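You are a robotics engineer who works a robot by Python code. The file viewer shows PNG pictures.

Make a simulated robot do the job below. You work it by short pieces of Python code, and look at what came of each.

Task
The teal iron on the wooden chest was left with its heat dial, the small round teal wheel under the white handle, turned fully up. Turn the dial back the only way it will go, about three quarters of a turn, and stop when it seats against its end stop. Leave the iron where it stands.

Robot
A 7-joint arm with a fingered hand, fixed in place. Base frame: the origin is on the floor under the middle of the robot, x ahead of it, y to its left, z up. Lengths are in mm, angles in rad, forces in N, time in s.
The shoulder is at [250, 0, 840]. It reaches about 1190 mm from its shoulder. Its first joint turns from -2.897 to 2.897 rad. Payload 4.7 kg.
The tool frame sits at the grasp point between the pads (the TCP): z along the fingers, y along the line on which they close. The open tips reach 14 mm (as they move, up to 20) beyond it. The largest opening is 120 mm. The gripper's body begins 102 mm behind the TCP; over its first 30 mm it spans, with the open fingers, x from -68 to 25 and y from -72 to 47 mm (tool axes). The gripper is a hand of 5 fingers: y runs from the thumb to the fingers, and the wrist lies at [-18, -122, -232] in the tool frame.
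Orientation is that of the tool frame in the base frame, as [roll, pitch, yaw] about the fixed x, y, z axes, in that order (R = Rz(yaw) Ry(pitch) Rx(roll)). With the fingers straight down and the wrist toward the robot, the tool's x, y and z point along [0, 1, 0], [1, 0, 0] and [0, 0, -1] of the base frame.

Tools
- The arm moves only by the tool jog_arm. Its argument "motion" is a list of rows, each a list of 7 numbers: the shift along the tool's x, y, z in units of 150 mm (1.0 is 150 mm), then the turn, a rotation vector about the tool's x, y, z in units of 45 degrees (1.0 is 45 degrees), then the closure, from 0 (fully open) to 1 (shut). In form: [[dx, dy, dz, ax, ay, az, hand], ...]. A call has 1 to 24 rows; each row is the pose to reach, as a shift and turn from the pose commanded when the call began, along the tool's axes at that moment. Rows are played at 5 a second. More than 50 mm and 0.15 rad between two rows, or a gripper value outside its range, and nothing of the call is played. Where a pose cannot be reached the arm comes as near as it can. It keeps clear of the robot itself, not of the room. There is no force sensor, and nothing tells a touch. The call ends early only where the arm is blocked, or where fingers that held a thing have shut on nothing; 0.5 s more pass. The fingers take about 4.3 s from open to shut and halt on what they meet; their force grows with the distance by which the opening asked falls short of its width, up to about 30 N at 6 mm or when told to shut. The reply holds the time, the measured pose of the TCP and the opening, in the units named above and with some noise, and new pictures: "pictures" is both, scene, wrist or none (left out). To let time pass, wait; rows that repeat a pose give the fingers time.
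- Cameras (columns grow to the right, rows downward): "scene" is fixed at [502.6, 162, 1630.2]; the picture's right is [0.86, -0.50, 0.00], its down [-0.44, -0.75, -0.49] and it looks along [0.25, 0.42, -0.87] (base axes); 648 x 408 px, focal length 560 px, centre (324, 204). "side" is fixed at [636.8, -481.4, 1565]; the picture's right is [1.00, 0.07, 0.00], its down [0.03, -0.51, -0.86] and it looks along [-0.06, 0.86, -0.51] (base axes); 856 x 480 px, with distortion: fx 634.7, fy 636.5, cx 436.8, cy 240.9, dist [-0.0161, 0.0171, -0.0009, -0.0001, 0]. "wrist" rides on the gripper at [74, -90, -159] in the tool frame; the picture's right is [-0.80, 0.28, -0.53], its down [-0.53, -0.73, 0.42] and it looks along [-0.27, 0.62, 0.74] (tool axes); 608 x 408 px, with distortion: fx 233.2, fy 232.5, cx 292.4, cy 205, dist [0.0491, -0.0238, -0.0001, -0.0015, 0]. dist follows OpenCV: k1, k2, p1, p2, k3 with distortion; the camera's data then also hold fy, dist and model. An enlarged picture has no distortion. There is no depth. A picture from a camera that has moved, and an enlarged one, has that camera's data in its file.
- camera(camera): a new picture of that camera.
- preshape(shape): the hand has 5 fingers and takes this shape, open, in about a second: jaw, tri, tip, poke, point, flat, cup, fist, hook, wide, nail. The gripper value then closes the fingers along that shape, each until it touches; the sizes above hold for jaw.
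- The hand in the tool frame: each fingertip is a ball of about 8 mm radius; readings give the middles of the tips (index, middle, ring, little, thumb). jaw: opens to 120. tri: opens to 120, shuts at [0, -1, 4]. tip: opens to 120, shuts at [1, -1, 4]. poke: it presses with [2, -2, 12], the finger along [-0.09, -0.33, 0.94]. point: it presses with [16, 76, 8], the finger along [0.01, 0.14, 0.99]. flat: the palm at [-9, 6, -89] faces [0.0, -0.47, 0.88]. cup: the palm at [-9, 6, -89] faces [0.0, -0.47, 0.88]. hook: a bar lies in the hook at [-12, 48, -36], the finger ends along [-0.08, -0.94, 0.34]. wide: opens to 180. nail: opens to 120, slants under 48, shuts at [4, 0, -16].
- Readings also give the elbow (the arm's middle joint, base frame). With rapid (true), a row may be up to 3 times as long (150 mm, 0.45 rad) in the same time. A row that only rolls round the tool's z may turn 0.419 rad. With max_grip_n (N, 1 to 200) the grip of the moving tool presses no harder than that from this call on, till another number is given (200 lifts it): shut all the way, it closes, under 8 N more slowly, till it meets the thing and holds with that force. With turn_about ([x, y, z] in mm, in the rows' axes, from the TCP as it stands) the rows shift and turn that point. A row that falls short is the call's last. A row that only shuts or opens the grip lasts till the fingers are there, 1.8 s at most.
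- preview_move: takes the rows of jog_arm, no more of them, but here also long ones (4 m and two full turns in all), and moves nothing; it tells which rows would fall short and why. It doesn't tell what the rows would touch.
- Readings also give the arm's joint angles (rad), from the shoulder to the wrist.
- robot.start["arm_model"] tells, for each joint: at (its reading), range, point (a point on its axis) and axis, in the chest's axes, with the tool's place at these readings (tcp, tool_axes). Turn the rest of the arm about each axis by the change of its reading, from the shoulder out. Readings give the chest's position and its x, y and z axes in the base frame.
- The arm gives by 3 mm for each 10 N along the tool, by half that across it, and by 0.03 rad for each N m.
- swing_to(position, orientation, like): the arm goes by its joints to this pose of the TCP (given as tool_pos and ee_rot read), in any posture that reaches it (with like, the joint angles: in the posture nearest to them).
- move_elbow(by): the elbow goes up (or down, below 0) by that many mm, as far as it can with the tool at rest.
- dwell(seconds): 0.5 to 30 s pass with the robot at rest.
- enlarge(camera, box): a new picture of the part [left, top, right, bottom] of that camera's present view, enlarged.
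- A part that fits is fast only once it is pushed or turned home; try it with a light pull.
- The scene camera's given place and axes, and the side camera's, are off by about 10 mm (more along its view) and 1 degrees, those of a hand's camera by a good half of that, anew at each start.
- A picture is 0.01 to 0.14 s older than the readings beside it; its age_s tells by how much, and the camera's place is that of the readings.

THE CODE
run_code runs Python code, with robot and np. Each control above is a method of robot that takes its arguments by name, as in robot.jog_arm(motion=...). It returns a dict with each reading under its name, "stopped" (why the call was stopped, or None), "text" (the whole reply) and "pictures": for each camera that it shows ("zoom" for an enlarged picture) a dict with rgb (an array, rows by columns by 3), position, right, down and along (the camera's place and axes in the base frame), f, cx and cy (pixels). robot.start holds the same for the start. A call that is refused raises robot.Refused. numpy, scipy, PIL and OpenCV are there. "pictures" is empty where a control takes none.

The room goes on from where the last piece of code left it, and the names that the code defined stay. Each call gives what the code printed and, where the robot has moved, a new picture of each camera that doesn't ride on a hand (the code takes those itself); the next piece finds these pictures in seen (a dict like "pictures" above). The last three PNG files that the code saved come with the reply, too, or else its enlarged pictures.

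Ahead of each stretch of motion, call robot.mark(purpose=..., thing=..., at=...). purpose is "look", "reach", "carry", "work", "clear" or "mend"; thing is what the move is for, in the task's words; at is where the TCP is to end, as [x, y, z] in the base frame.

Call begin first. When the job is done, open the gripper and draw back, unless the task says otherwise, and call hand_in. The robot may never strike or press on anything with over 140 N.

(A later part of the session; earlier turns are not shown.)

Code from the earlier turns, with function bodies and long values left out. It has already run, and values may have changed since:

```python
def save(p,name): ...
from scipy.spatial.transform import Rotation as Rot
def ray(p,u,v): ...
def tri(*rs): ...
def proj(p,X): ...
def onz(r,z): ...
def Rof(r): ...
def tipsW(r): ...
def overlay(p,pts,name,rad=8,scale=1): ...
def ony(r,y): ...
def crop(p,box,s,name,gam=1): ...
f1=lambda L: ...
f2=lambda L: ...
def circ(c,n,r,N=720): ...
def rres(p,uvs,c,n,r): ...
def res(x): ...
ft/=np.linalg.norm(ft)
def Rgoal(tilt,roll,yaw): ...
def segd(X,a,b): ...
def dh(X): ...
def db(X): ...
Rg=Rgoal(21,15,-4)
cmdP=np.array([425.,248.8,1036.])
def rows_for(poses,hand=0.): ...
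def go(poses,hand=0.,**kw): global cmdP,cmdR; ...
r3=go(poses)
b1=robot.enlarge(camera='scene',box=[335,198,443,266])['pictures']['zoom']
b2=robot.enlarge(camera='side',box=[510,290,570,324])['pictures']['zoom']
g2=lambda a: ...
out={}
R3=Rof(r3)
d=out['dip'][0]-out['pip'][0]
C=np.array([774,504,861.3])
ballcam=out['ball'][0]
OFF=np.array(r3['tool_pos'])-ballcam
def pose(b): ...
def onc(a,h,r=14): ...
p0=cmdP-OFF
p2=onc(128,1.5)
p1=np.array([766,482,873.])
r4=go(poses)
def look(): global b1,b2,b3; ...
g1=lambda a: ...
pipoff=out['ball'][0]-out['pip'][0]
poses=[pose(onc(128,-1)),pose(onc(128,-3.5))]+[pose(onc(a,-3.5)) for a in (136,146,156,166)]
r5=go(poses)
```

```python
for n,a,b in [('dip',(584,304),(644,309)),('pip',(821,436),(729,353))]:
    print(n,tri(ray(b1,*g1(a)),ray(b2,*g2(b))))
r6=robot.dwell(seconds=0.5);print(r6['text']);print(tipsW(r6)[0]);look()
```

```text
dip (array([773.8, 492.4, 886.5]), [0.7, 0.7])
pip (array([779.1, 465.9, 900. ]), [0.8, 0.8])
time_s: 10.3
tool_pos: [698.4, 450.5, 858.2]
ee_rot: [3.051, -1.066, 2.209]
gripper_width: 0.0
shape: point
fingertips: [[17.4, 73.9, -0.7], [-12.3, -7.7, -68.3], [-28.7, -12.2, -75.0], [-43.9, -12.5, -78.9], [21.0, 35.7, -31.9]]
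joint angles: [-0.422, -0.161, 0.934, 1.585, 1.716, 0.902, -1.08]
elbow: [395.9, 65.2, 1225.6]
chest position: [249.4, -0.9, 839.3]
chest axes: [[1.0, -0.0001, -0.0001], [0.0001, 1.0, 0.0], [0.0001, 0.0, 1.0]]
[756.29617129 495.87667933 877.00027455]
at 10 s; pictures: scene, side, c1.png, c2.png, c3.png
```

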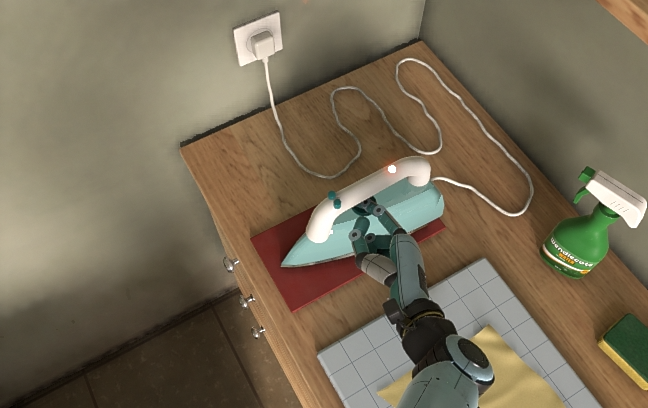

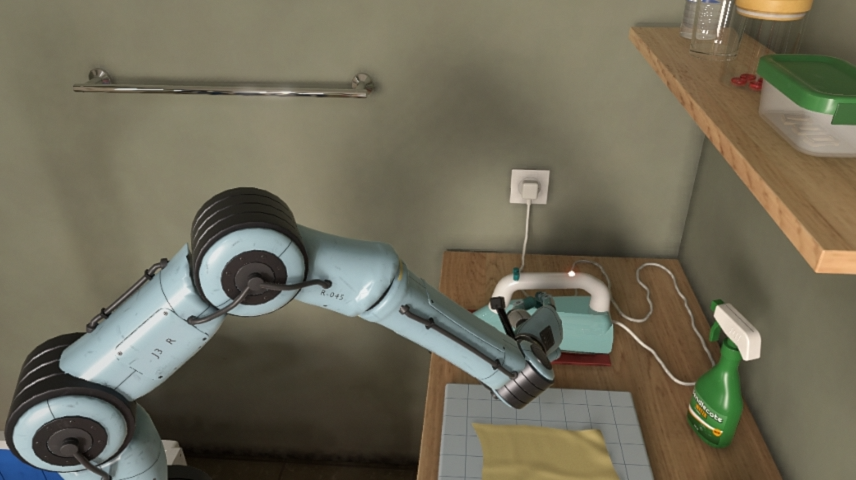

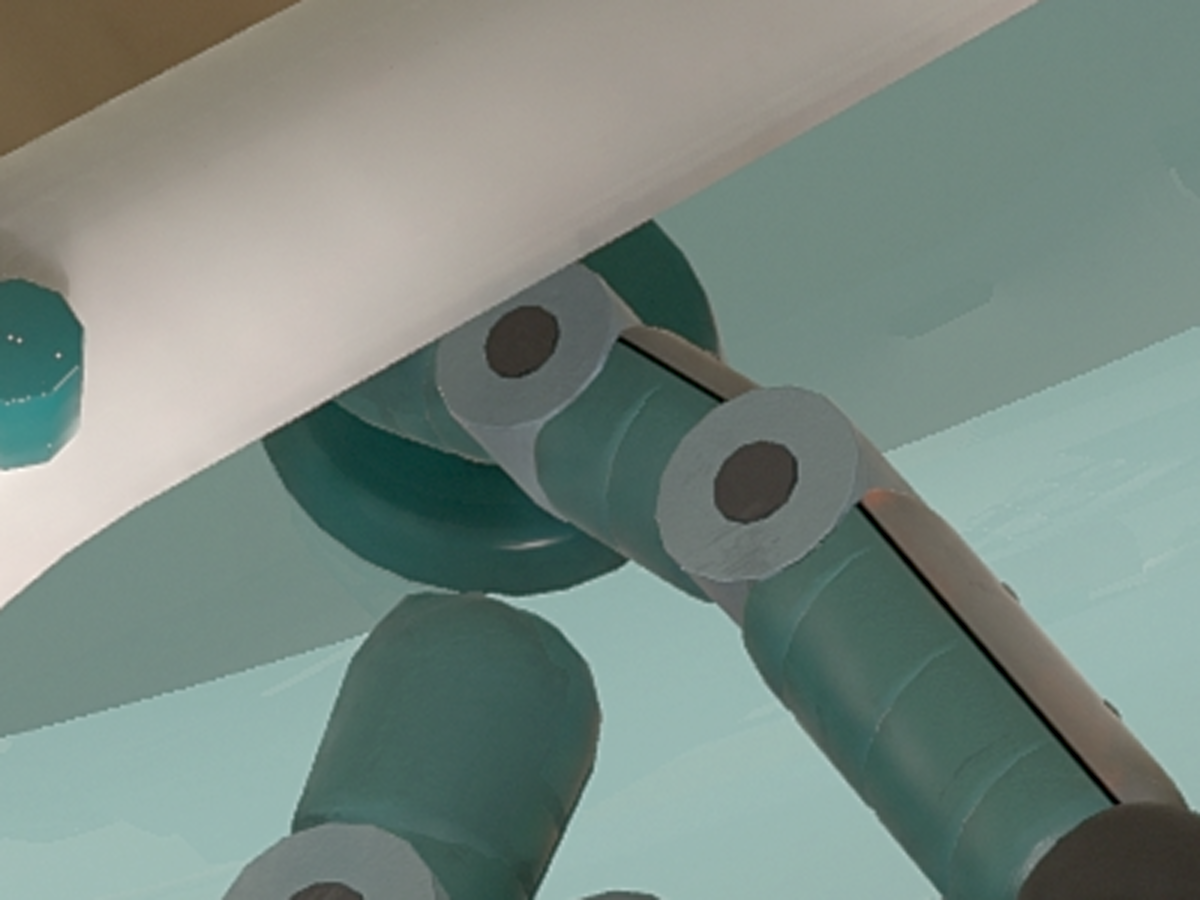

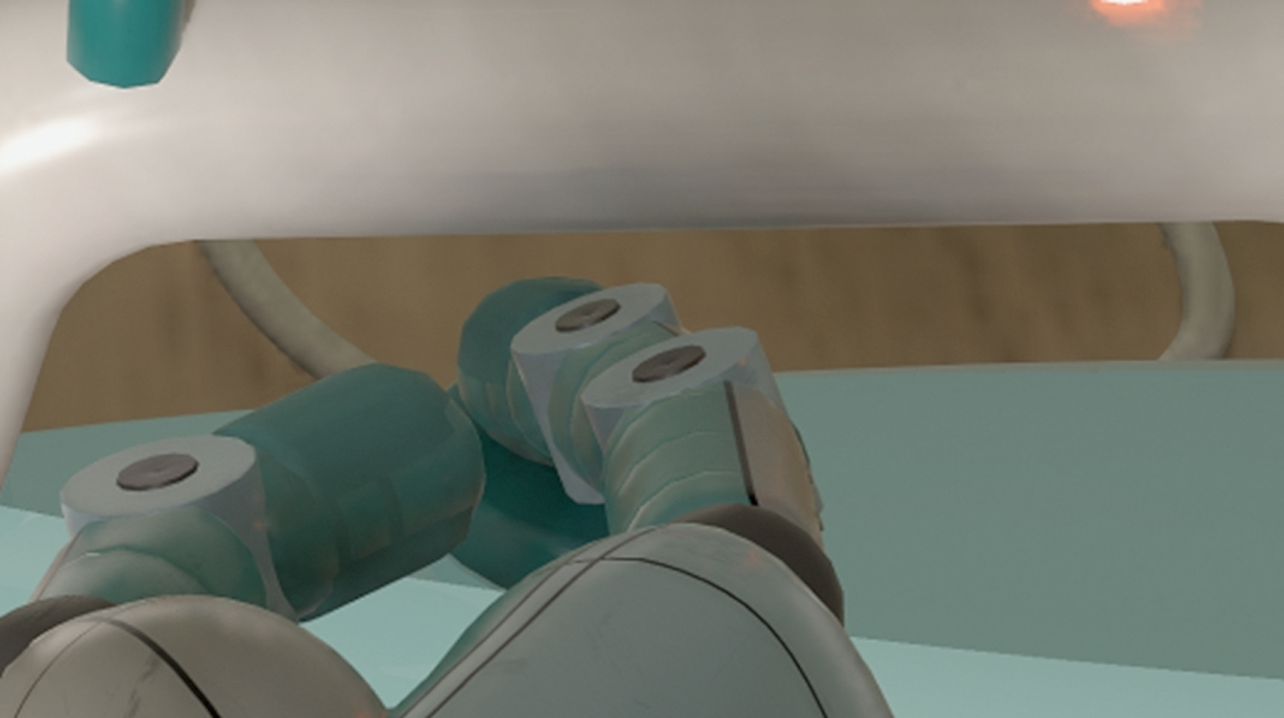

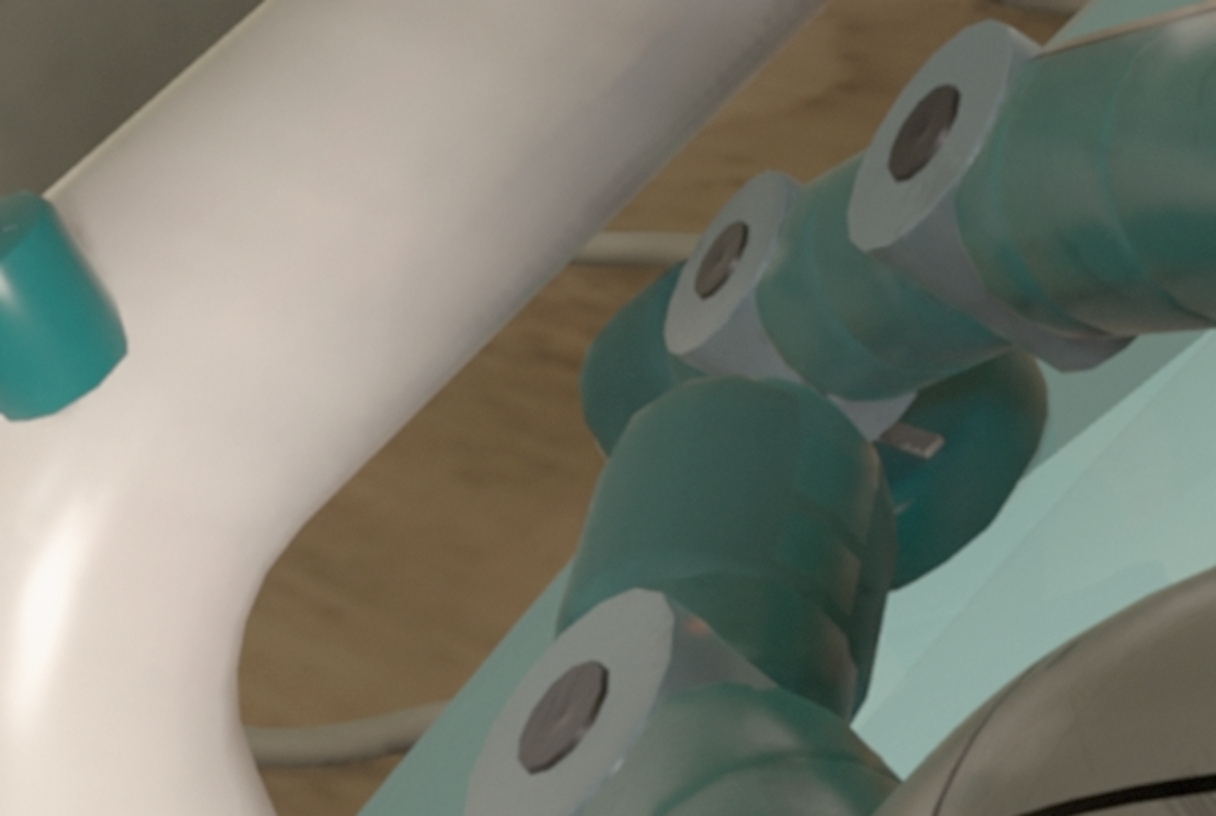

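```python
for n,a,b in [('dip',(522,341),(587,315)),('pip',(755,481),(669,363))]:
    print(n,tri(ray(b1,*g1(a)),ray(b2,*g2(b))))
def brief(r): print(r['time_s'],r['tool_pos'],r['ee_rot'],r['gripper_width'],r['fingertips'][0],tipsW(r)[0].round(1))
for i in range(2):
    r7=robot.dwell(seconds=0.5);brief(r7)
look()
```

```text
dip (array([768. , 492.6, 885.2]), [0.6, 0.6])
pip (array([773. , 465.9, 898.3]), [0.5, 0.5])
10.8 [697.7, 450.7, 858.7] [3.051, -1.066, 2.209] 0.0 [17.1, 73.9, 1.5] [754.7 497.6 876.2]
11.3 [697.4, 450.7, 858.5] [3.047, -1.067, 2.212] 0.0 [16.6, 75.1, -0.3] [756.4 496.6 876.6]
at 11 s; pictures: scene, side, c1.png, c2.png, c3.png
```

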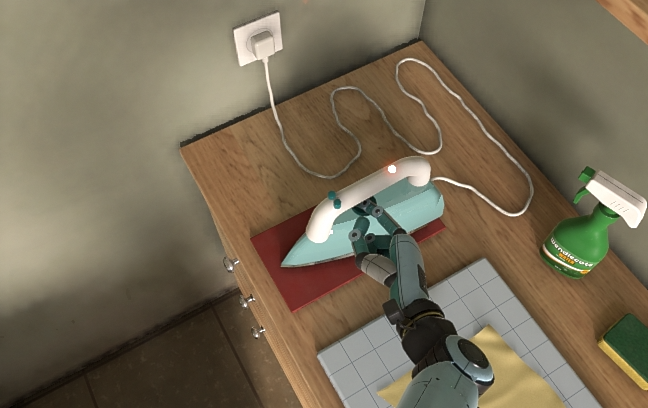

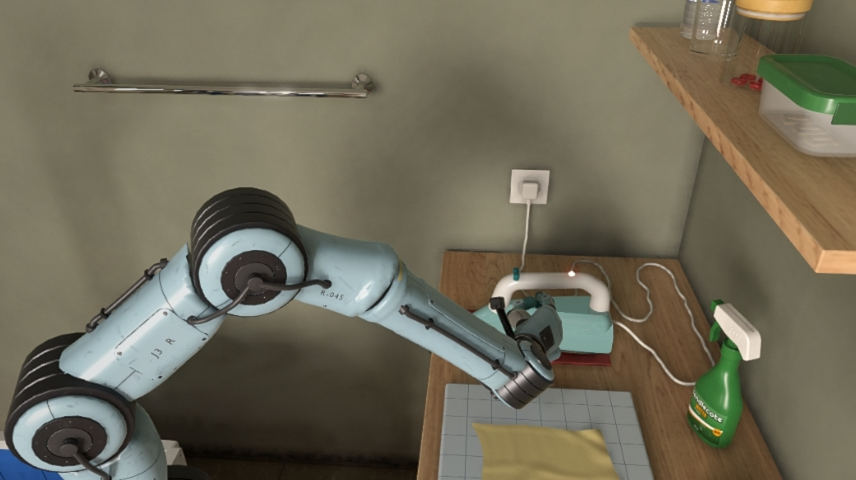

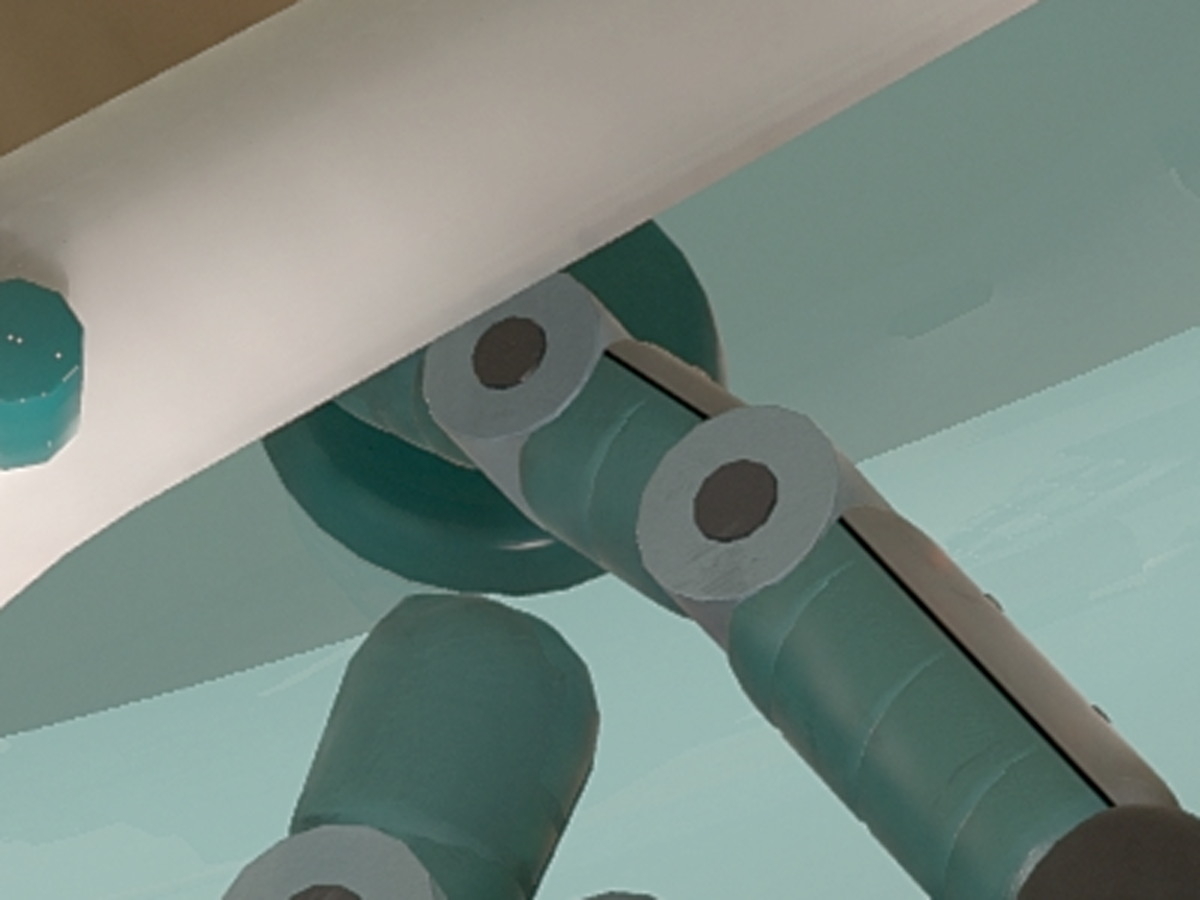

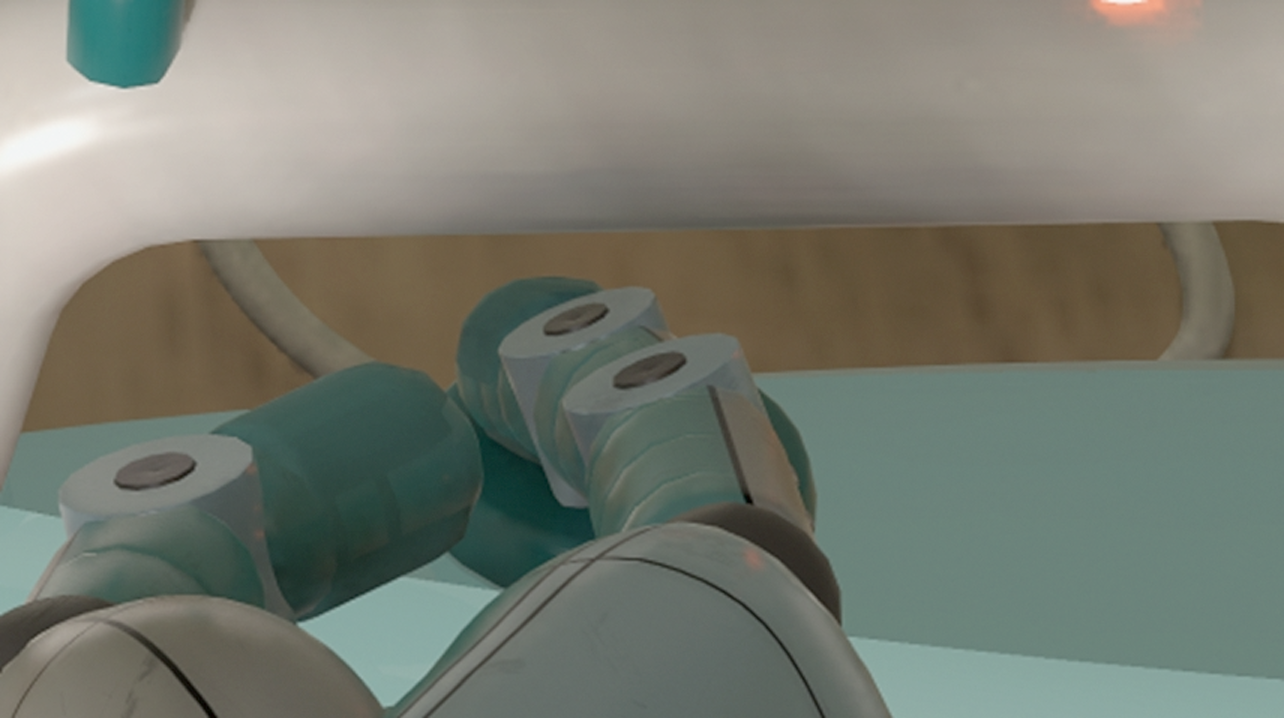

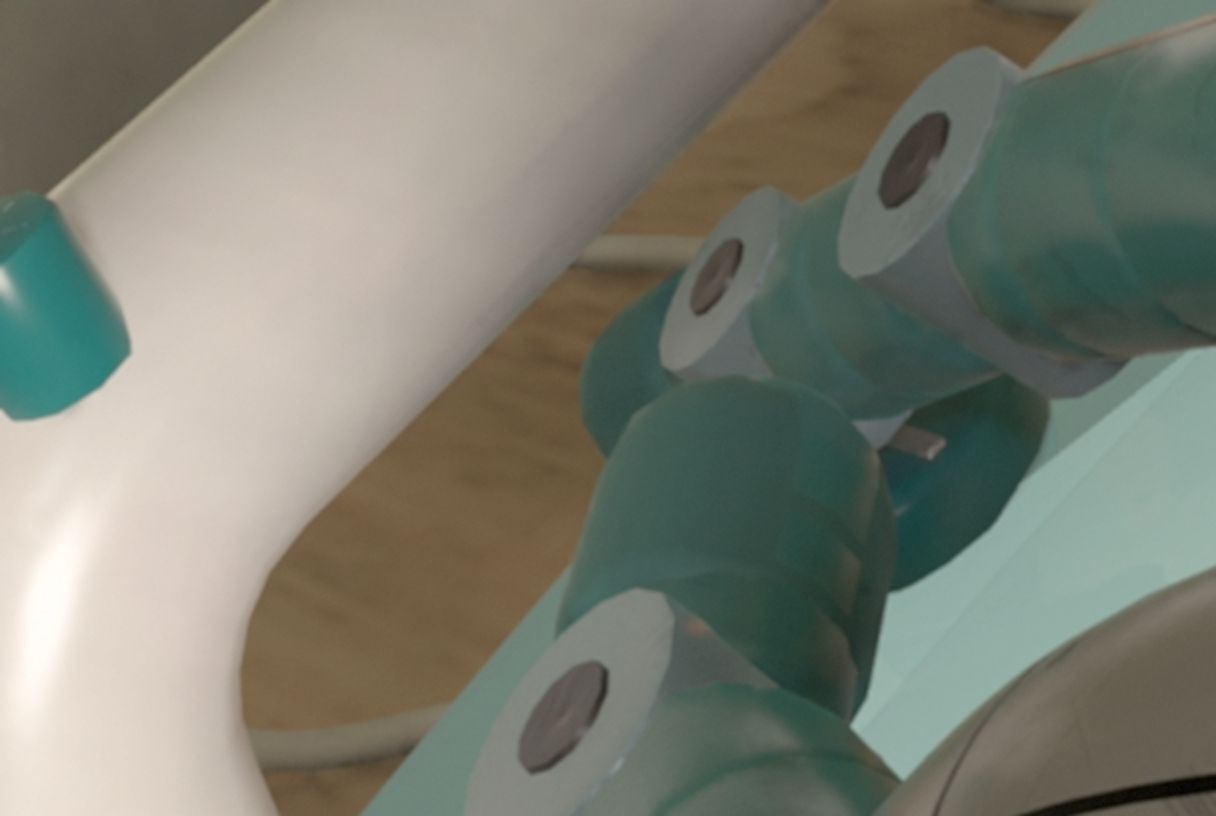

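```python
poses=[pose(onc(166,0)),pose(onc(155,1.5)),pose(onc(140,1.5))]
robot.mark(purpose='mend',thing='heat dial',at=[float(x) for x in poses[-1][0]])
r8=go(poses,hand=1.,max_grip_n=10);brief(r8);look()
```

```text
time_s: 12.4
tool_pos: [700.4, 455.8, 863.4]
ee_rot: [3.057, -1.066, 2.205]
gripper_width: 114.3
shape: point
fingertips: [[16.5, 74.1, -0.1], [-12.3, -7.7, -68.3], [-28.7, -12.2, -75.0], [-43.9, -12.5, -78.9], [21.0, 35.7, -31.9]]
joint angles: [-0.431, -0.155, 0.923, 1.578, 1.71, 0.897, -1.063]
elbow: [393.3, 67.0, 1225.7]
joints allow a turn about the tool's z of: [3.665, -2.269]
chest position: [249.4, -0.8, 839.3]
chest axes: [[1.0, 0.0, -0.0001], [0.0, 1.0, -0.0001], [0.0001, 0.0001, 1.0]]
12.4 [700.4, 455.8, 863.4] [3.057, -1.066, 2.205] 114.3 [16.5, 74.1, -0.1] [758.4 501.5 880.9]
at 12 s; pictures: scene, side, c1.png, c2.png, c3.png
```

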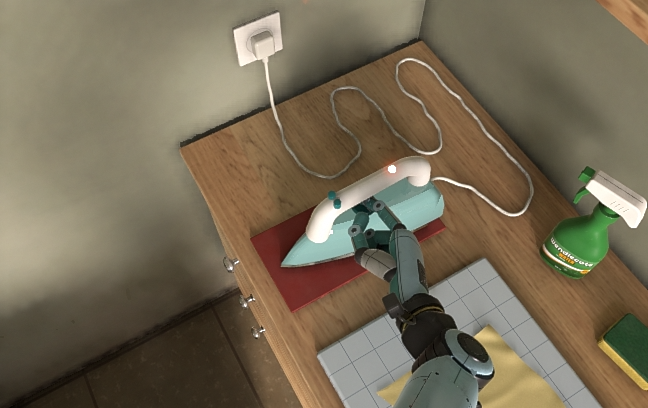

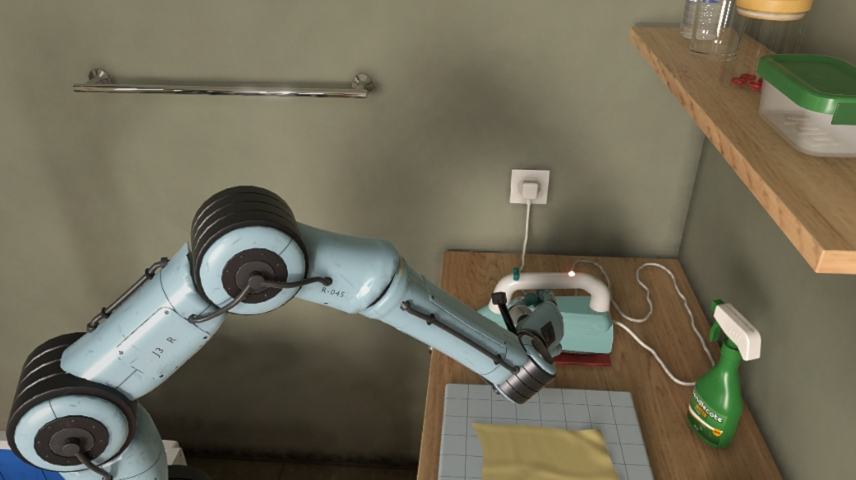

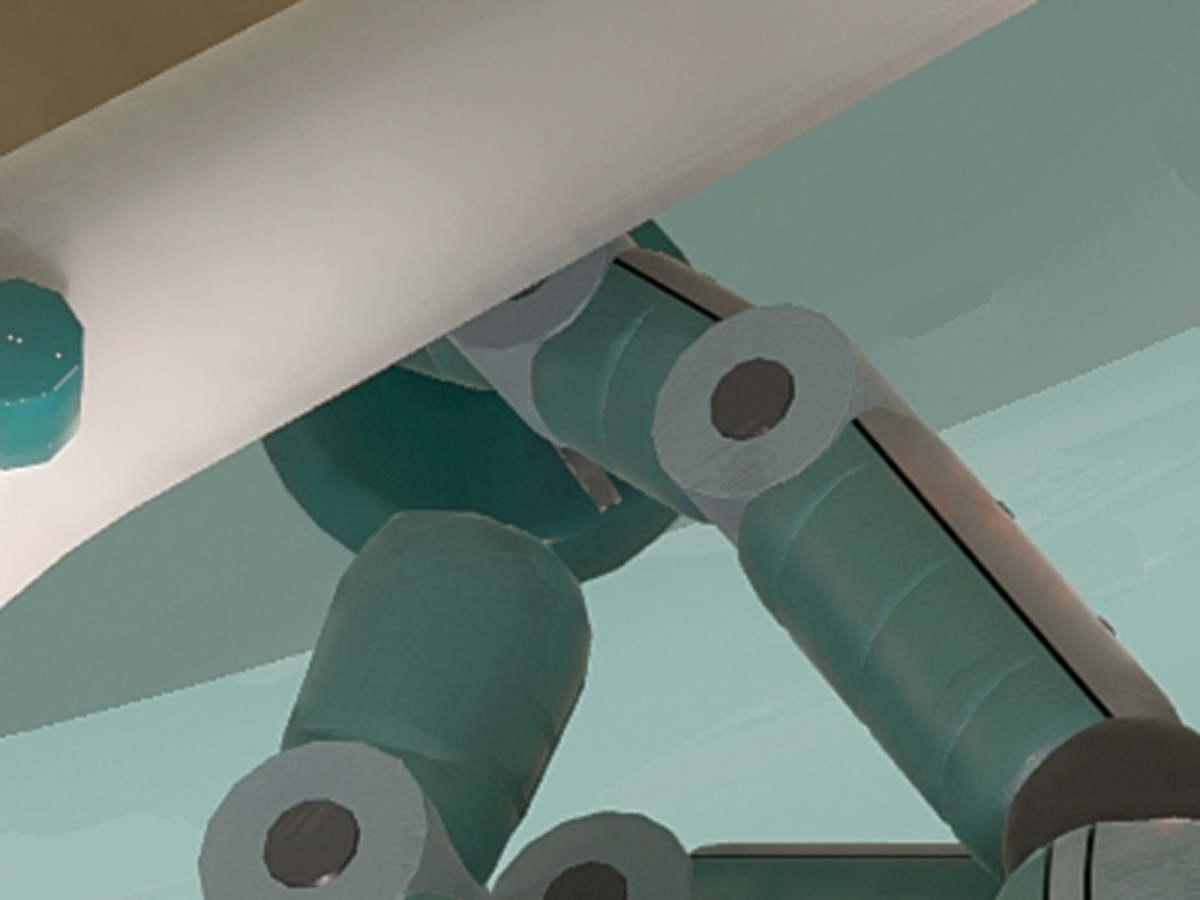

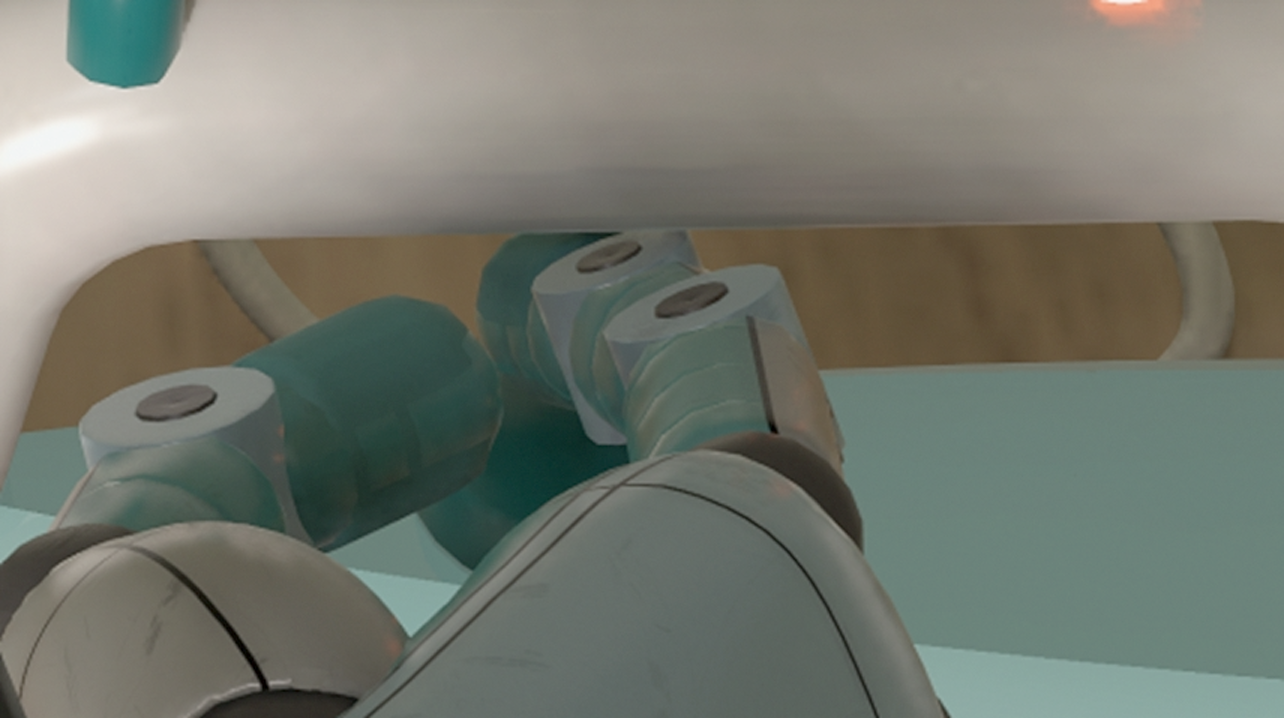

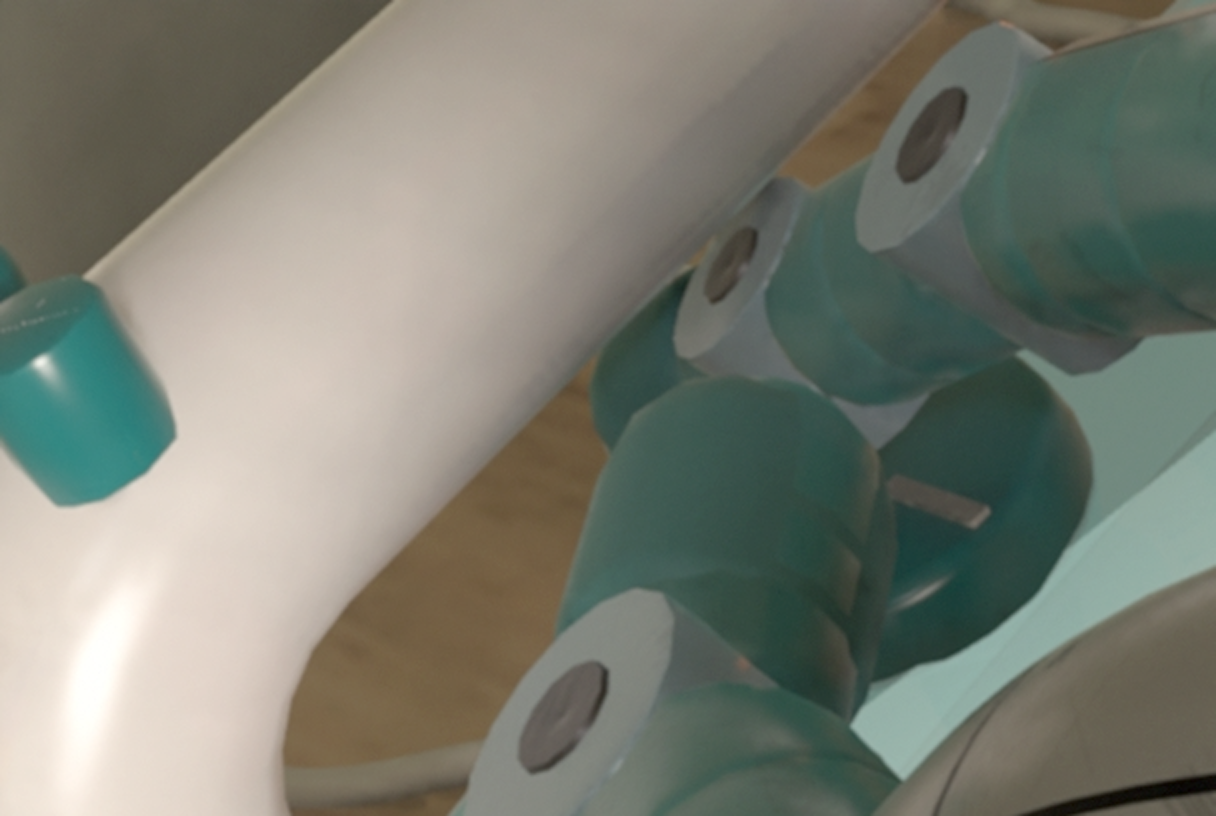

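```python
for n,a,b in [('pip',(752,399),(691,300))]:
    print(n,tri(ray(b1,*g1(a)),ray(b2,*g2(b))))
for i in range(2):
    r9=robot.dwell(seconds=0.5);brief(r9)
look()
```

```text
pip (array([775.2, 470.6, 902.9]), [0.5, 0.5])
12.9 [700.3, 456.0, 863.4] [3.054, -1.066, 2.207] 114.3 [16.5, 74.1, -0.1] [758.3 501.6 881. ]
13.4 [700.3, 456.0, 863.3] [3.054, -1.066, 2.207] 114.3 [16.5, 74.1, -0.1] [758.3 501.6 880.9]
at 13 s; pictures: scene, side, c1.png, c2.png, c3.png
```

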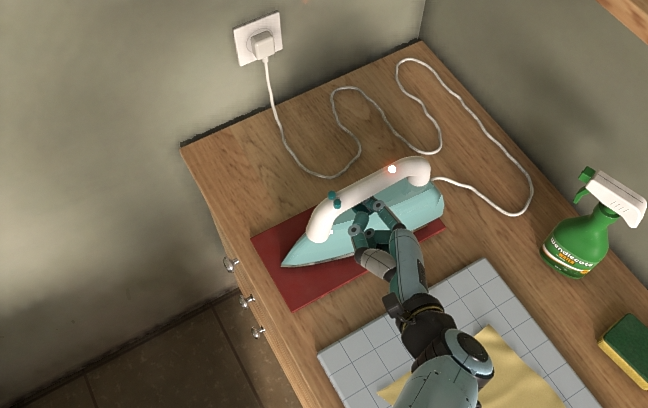

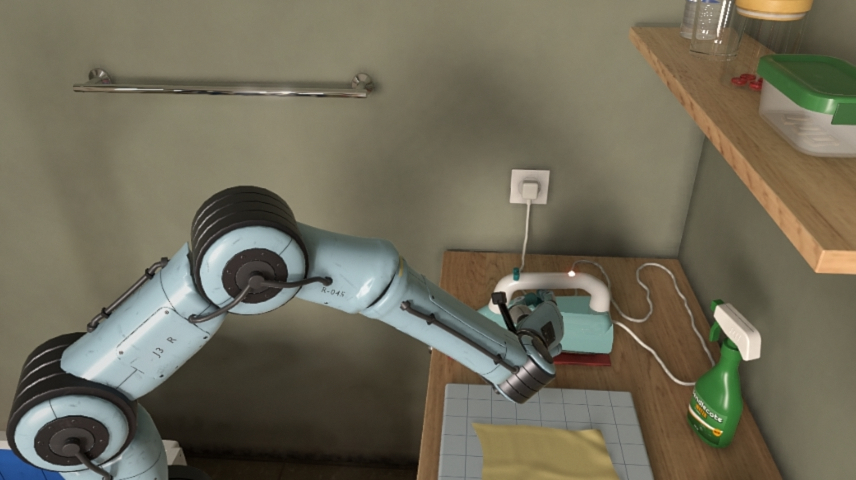

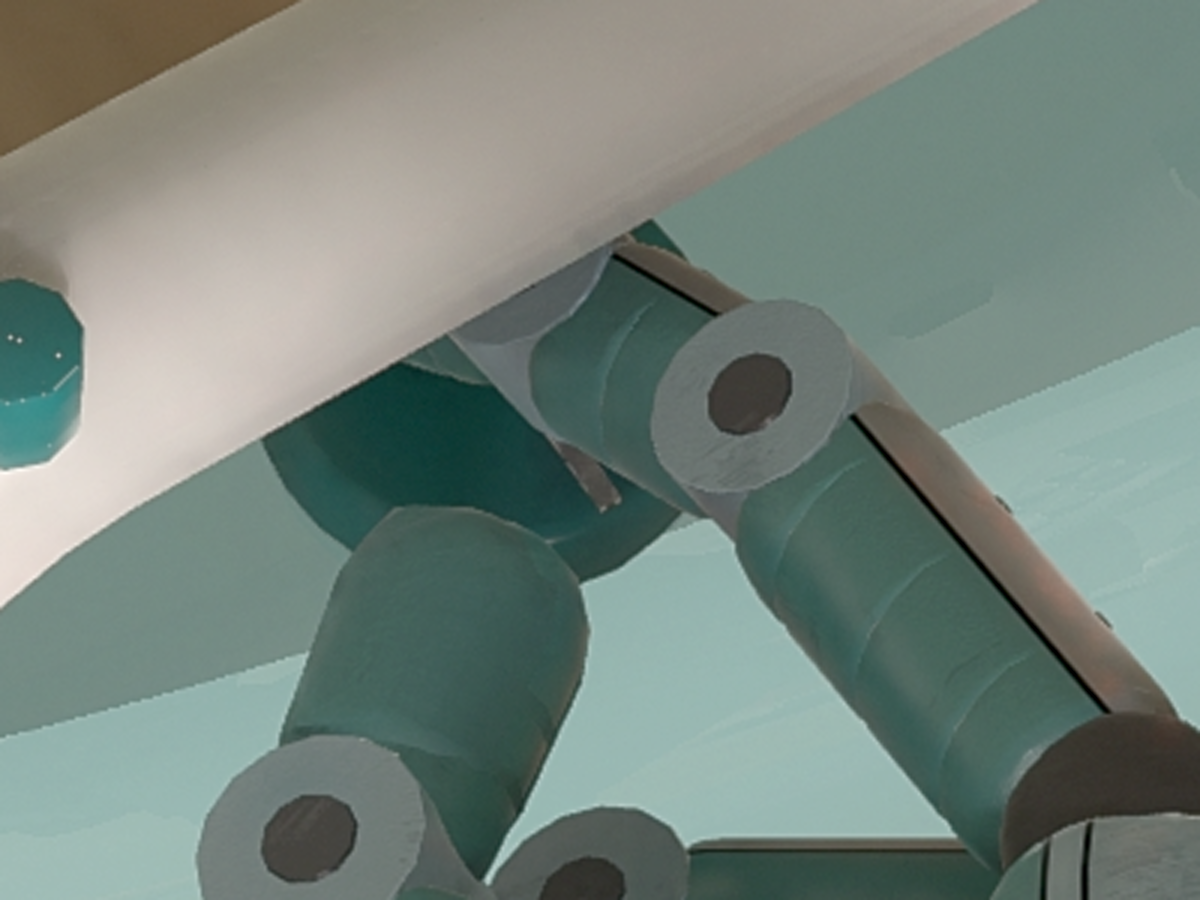

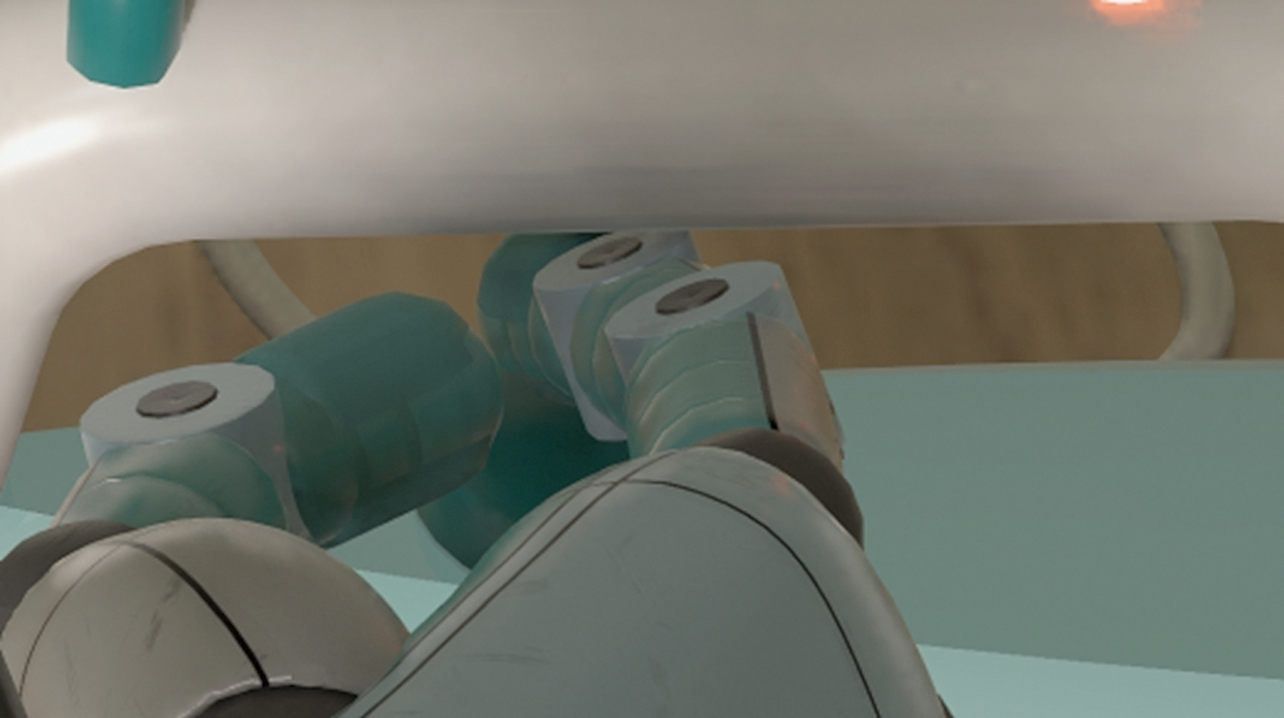

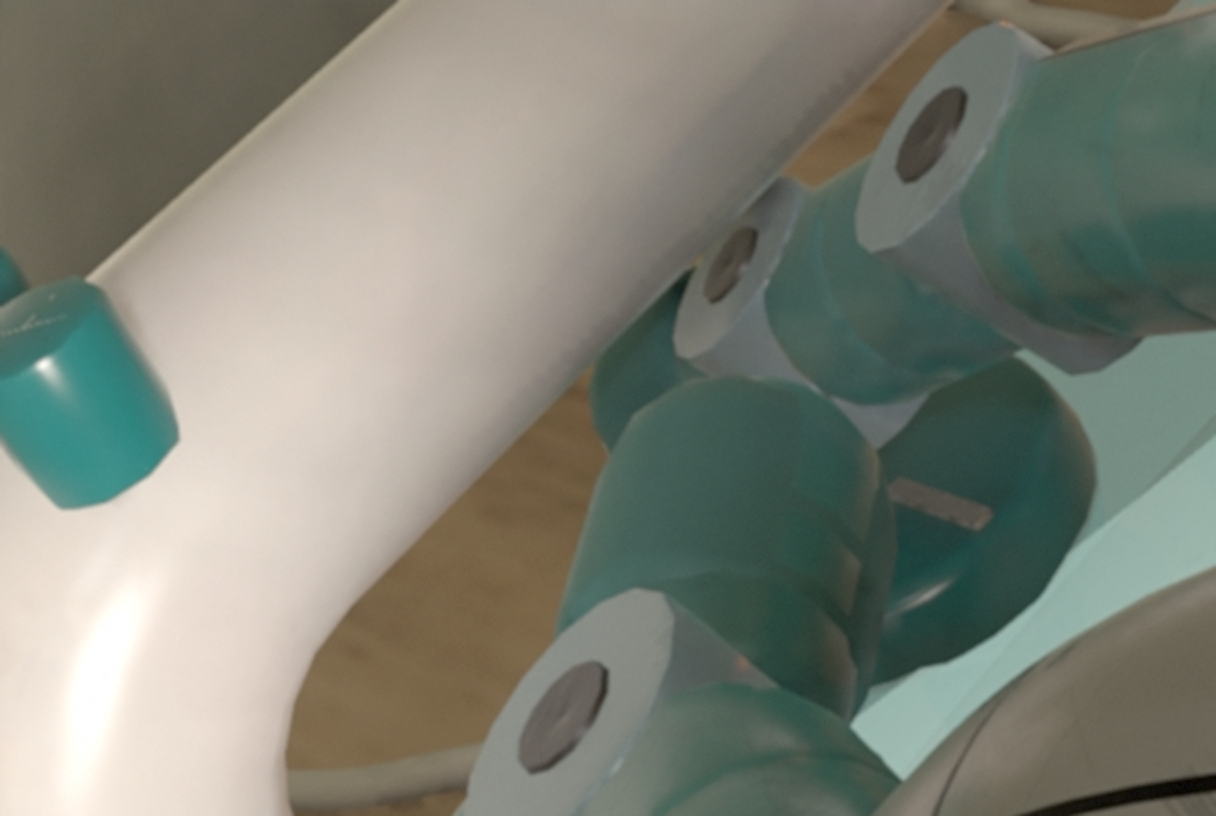

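```python
CR=np.array([764.7,493.3,876.6])   # dial centre at touching height, in fingertip readings
TO=Rg@np.array([16.5,74.1,-0.1]);print(TO)
def P(a,h,r=14.5): return (CR+[r*np.cos(np.radians(a)),r*np.sin(np.radians(a)),h]-TO,Rg)
def rel(r):
    d=tipsW(r)[0]-CR;print('tip angle %.0f r %.1f h %.1f'%(np.degrees(np.arctan2(d[1],d[0]))%360,np.hypot(d[0],d[1]),d[2]),'tcp err',(np.array(r['tool_pos'])-cmdP).round(1),'rot err',Rot.from_matrix(Rof(r)@Rg.T).as_rotvec().round(3))
poses=[P(135,2),P(135,0),P(135,-2.5)]+[P(a,-2.5) for a in (142,152,164,176,185)]
robot.mark(purpose='work',thing='heat dial',at=[float(x) for x in poses[-1][0]])
r10=go(poses,hand=1.,max_grip_n=25);brief(r10);rel(r10);look()
```

```text
[58.17608867 45.51888414 17.51125049]
time_s: 15.6
tool_pos: [691.2, 445.7, 856.3]
ee_rot: [3.039, -1.066, 2.22]
gripper_width: 0.0
shape: point
fingertips: [[16.7, 74.8, -0.8], [-12.3, -7.7, -68.3], [-28.7, -12.2, -75.0], [-43.9, -12.5, -78.9], [21.0, 35.7, -31.9]]
joint angles: [-0.419, -0.182, 0.946, 1.602, 1.726, 0.909, -1.1]
elbow: [392.1, 62.4, 1226.9]
joints allow a turn about the tool's z of: [3.665, -2.269]
chest position: [249.3, -0.9, 839.3]
chest axes: [[1.0, 0.0, 0.0], [0.0, 1.0, 0.0], [0.0, 0.0, 1.0]]
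15.6 [691.2, 445.7, 856.3] [3.039, -1.066, 2.22] 0.0 [16.7, 74.8, -0.8] [750.  491.2 875. ]
tip angle 188 r 14.9 h -1.6 tcp err [-0.9 -0.8 -0.3] rot err [ 0.007 -0.006  0.003]
at 16 s; pictures: scene, side, c1.png, c2.png, c3.png
```

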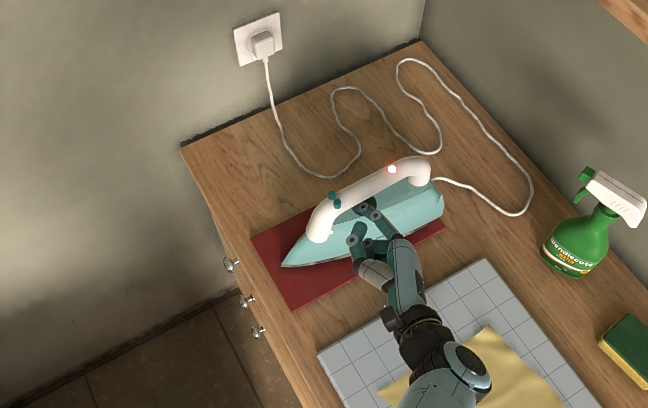

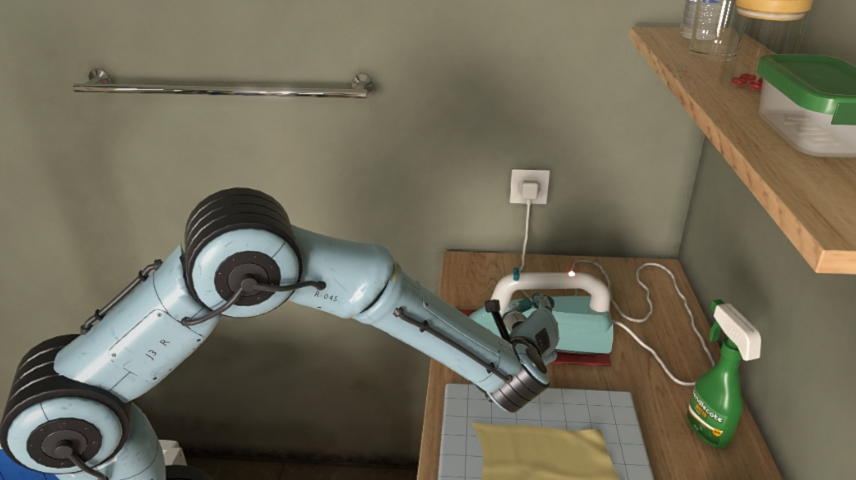

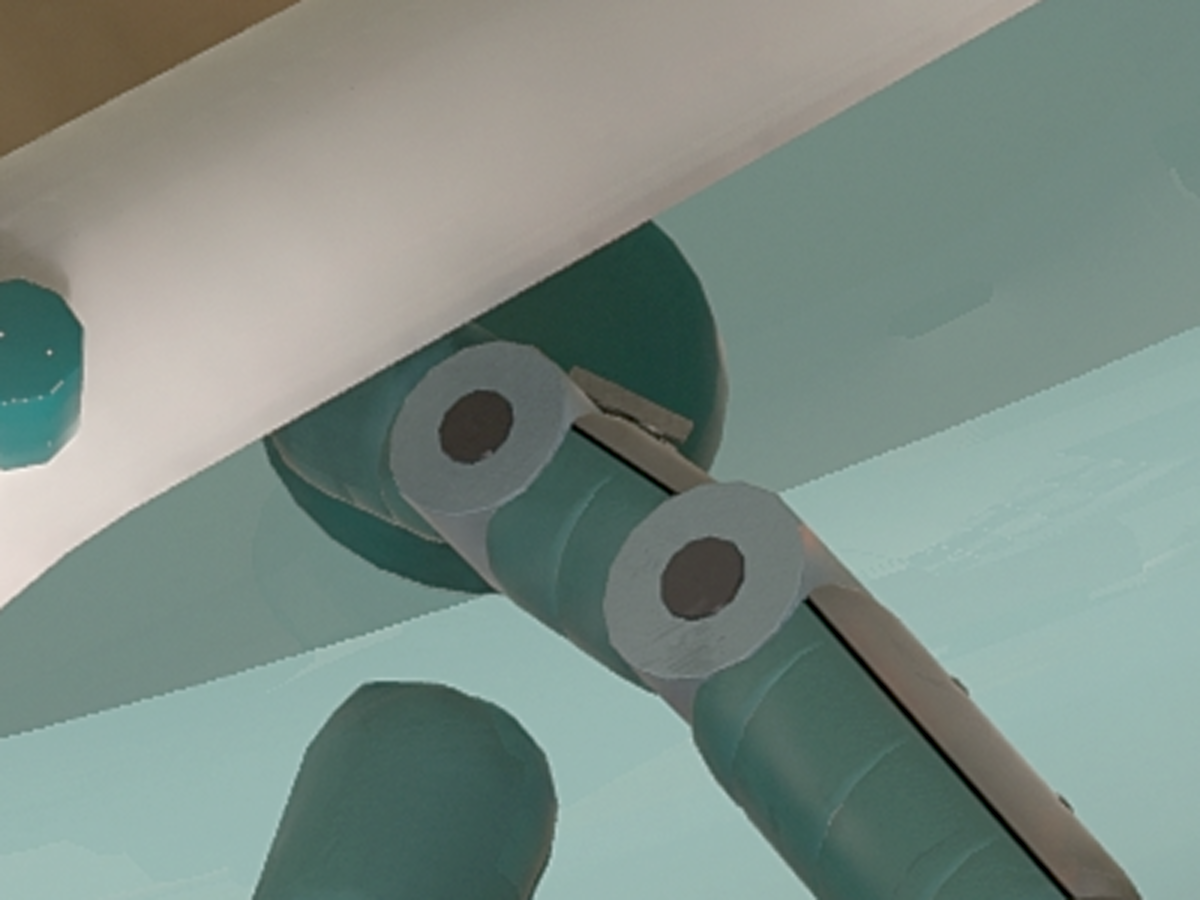

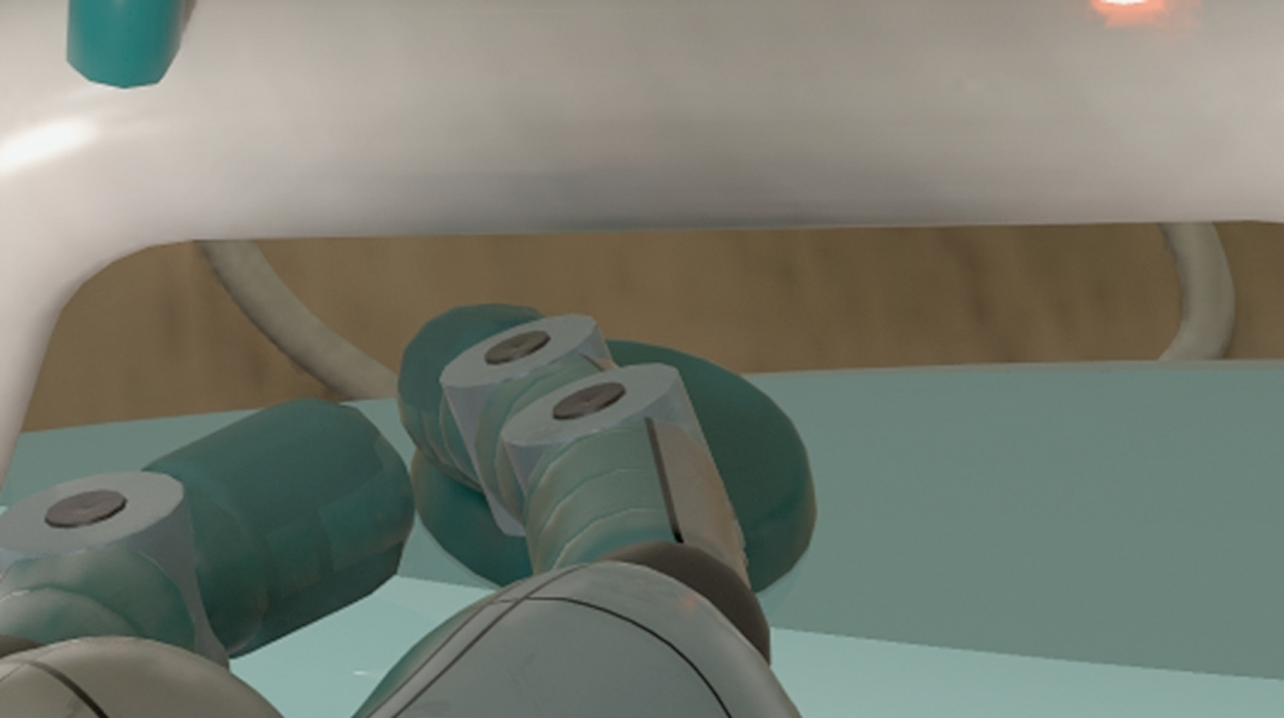

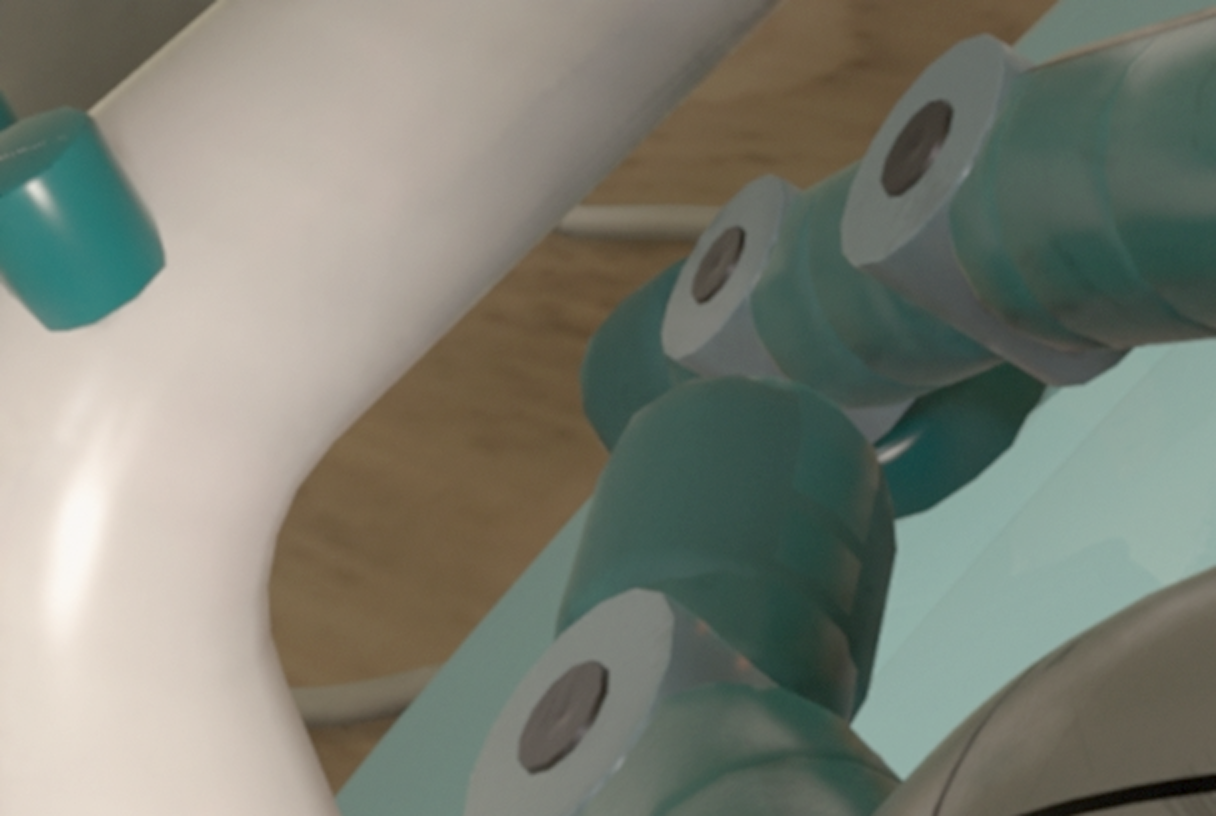

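```python
def ang_scene(a,b):
    A=onz(ray(b1,*g1(a)),862.4);B=onz(ray(b1,*g1(b)),862.4);d=B-A;return np.degrees(np.arctan2(d[1],d[0]))%360,A,B
print(ang_scene((574,367),(692,423)))
poses=[P(a,-3.3,14) for a in np.linspace(185,335,13)[1:]]
robot.mark(purpose='work',thing='heat dial',at=[float(x) for x in poses[-1][0]])
r11=go(poses,hand=1.);brief(r11);rel(r11);look()
```

```text
(np.float64(300.7932338822396), array([779.2, 498.4, 862.4]), array([785.1, 488.5, 862.4]))
time_s: 18.5
tool_pos: [718.9, 440.8, 858.0]
ee_rot: [3.032, -1.068, 2.227]
gripper_width: 114.0
shape: point
fingertips: [[16.4, 75.4, 0.1], [-12.3, -7.7, -68.3], [-28.7, -12.2, -75.0], [-43.9, -12.5, -78.9], [21.0, 35.7, -31.9]]
joint angles: [-0.387, -0.124, 0.929, 1.546, 1.691, 0.932, -1.08]
elbow: [411.3, 69.2, 1220.7]
joints allow a turn about the tool's z of: [3.665, -2.094]
chest position: [249.3, -0.9, 839.3]
chest axes: [[1.0, -0.0001, 0.0], [0.0001, 1.0, 0.0], [0.0, 0.0, 1.0]]
18.5 [718.9, 440.8, 858.0] [3.032, -1.068, 2.227] 114.0 [16.4, 75.4, 0.1] [777.8 487.1 876.3]
tip angle 335 r 14.5 h -0.3 tcp err [-0.3 -1.1  2.2] rot err [ 0.01  -0.007  0.004]
at 18 s; pictures: scene, side, c1.png, c2.png, c3.png
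```

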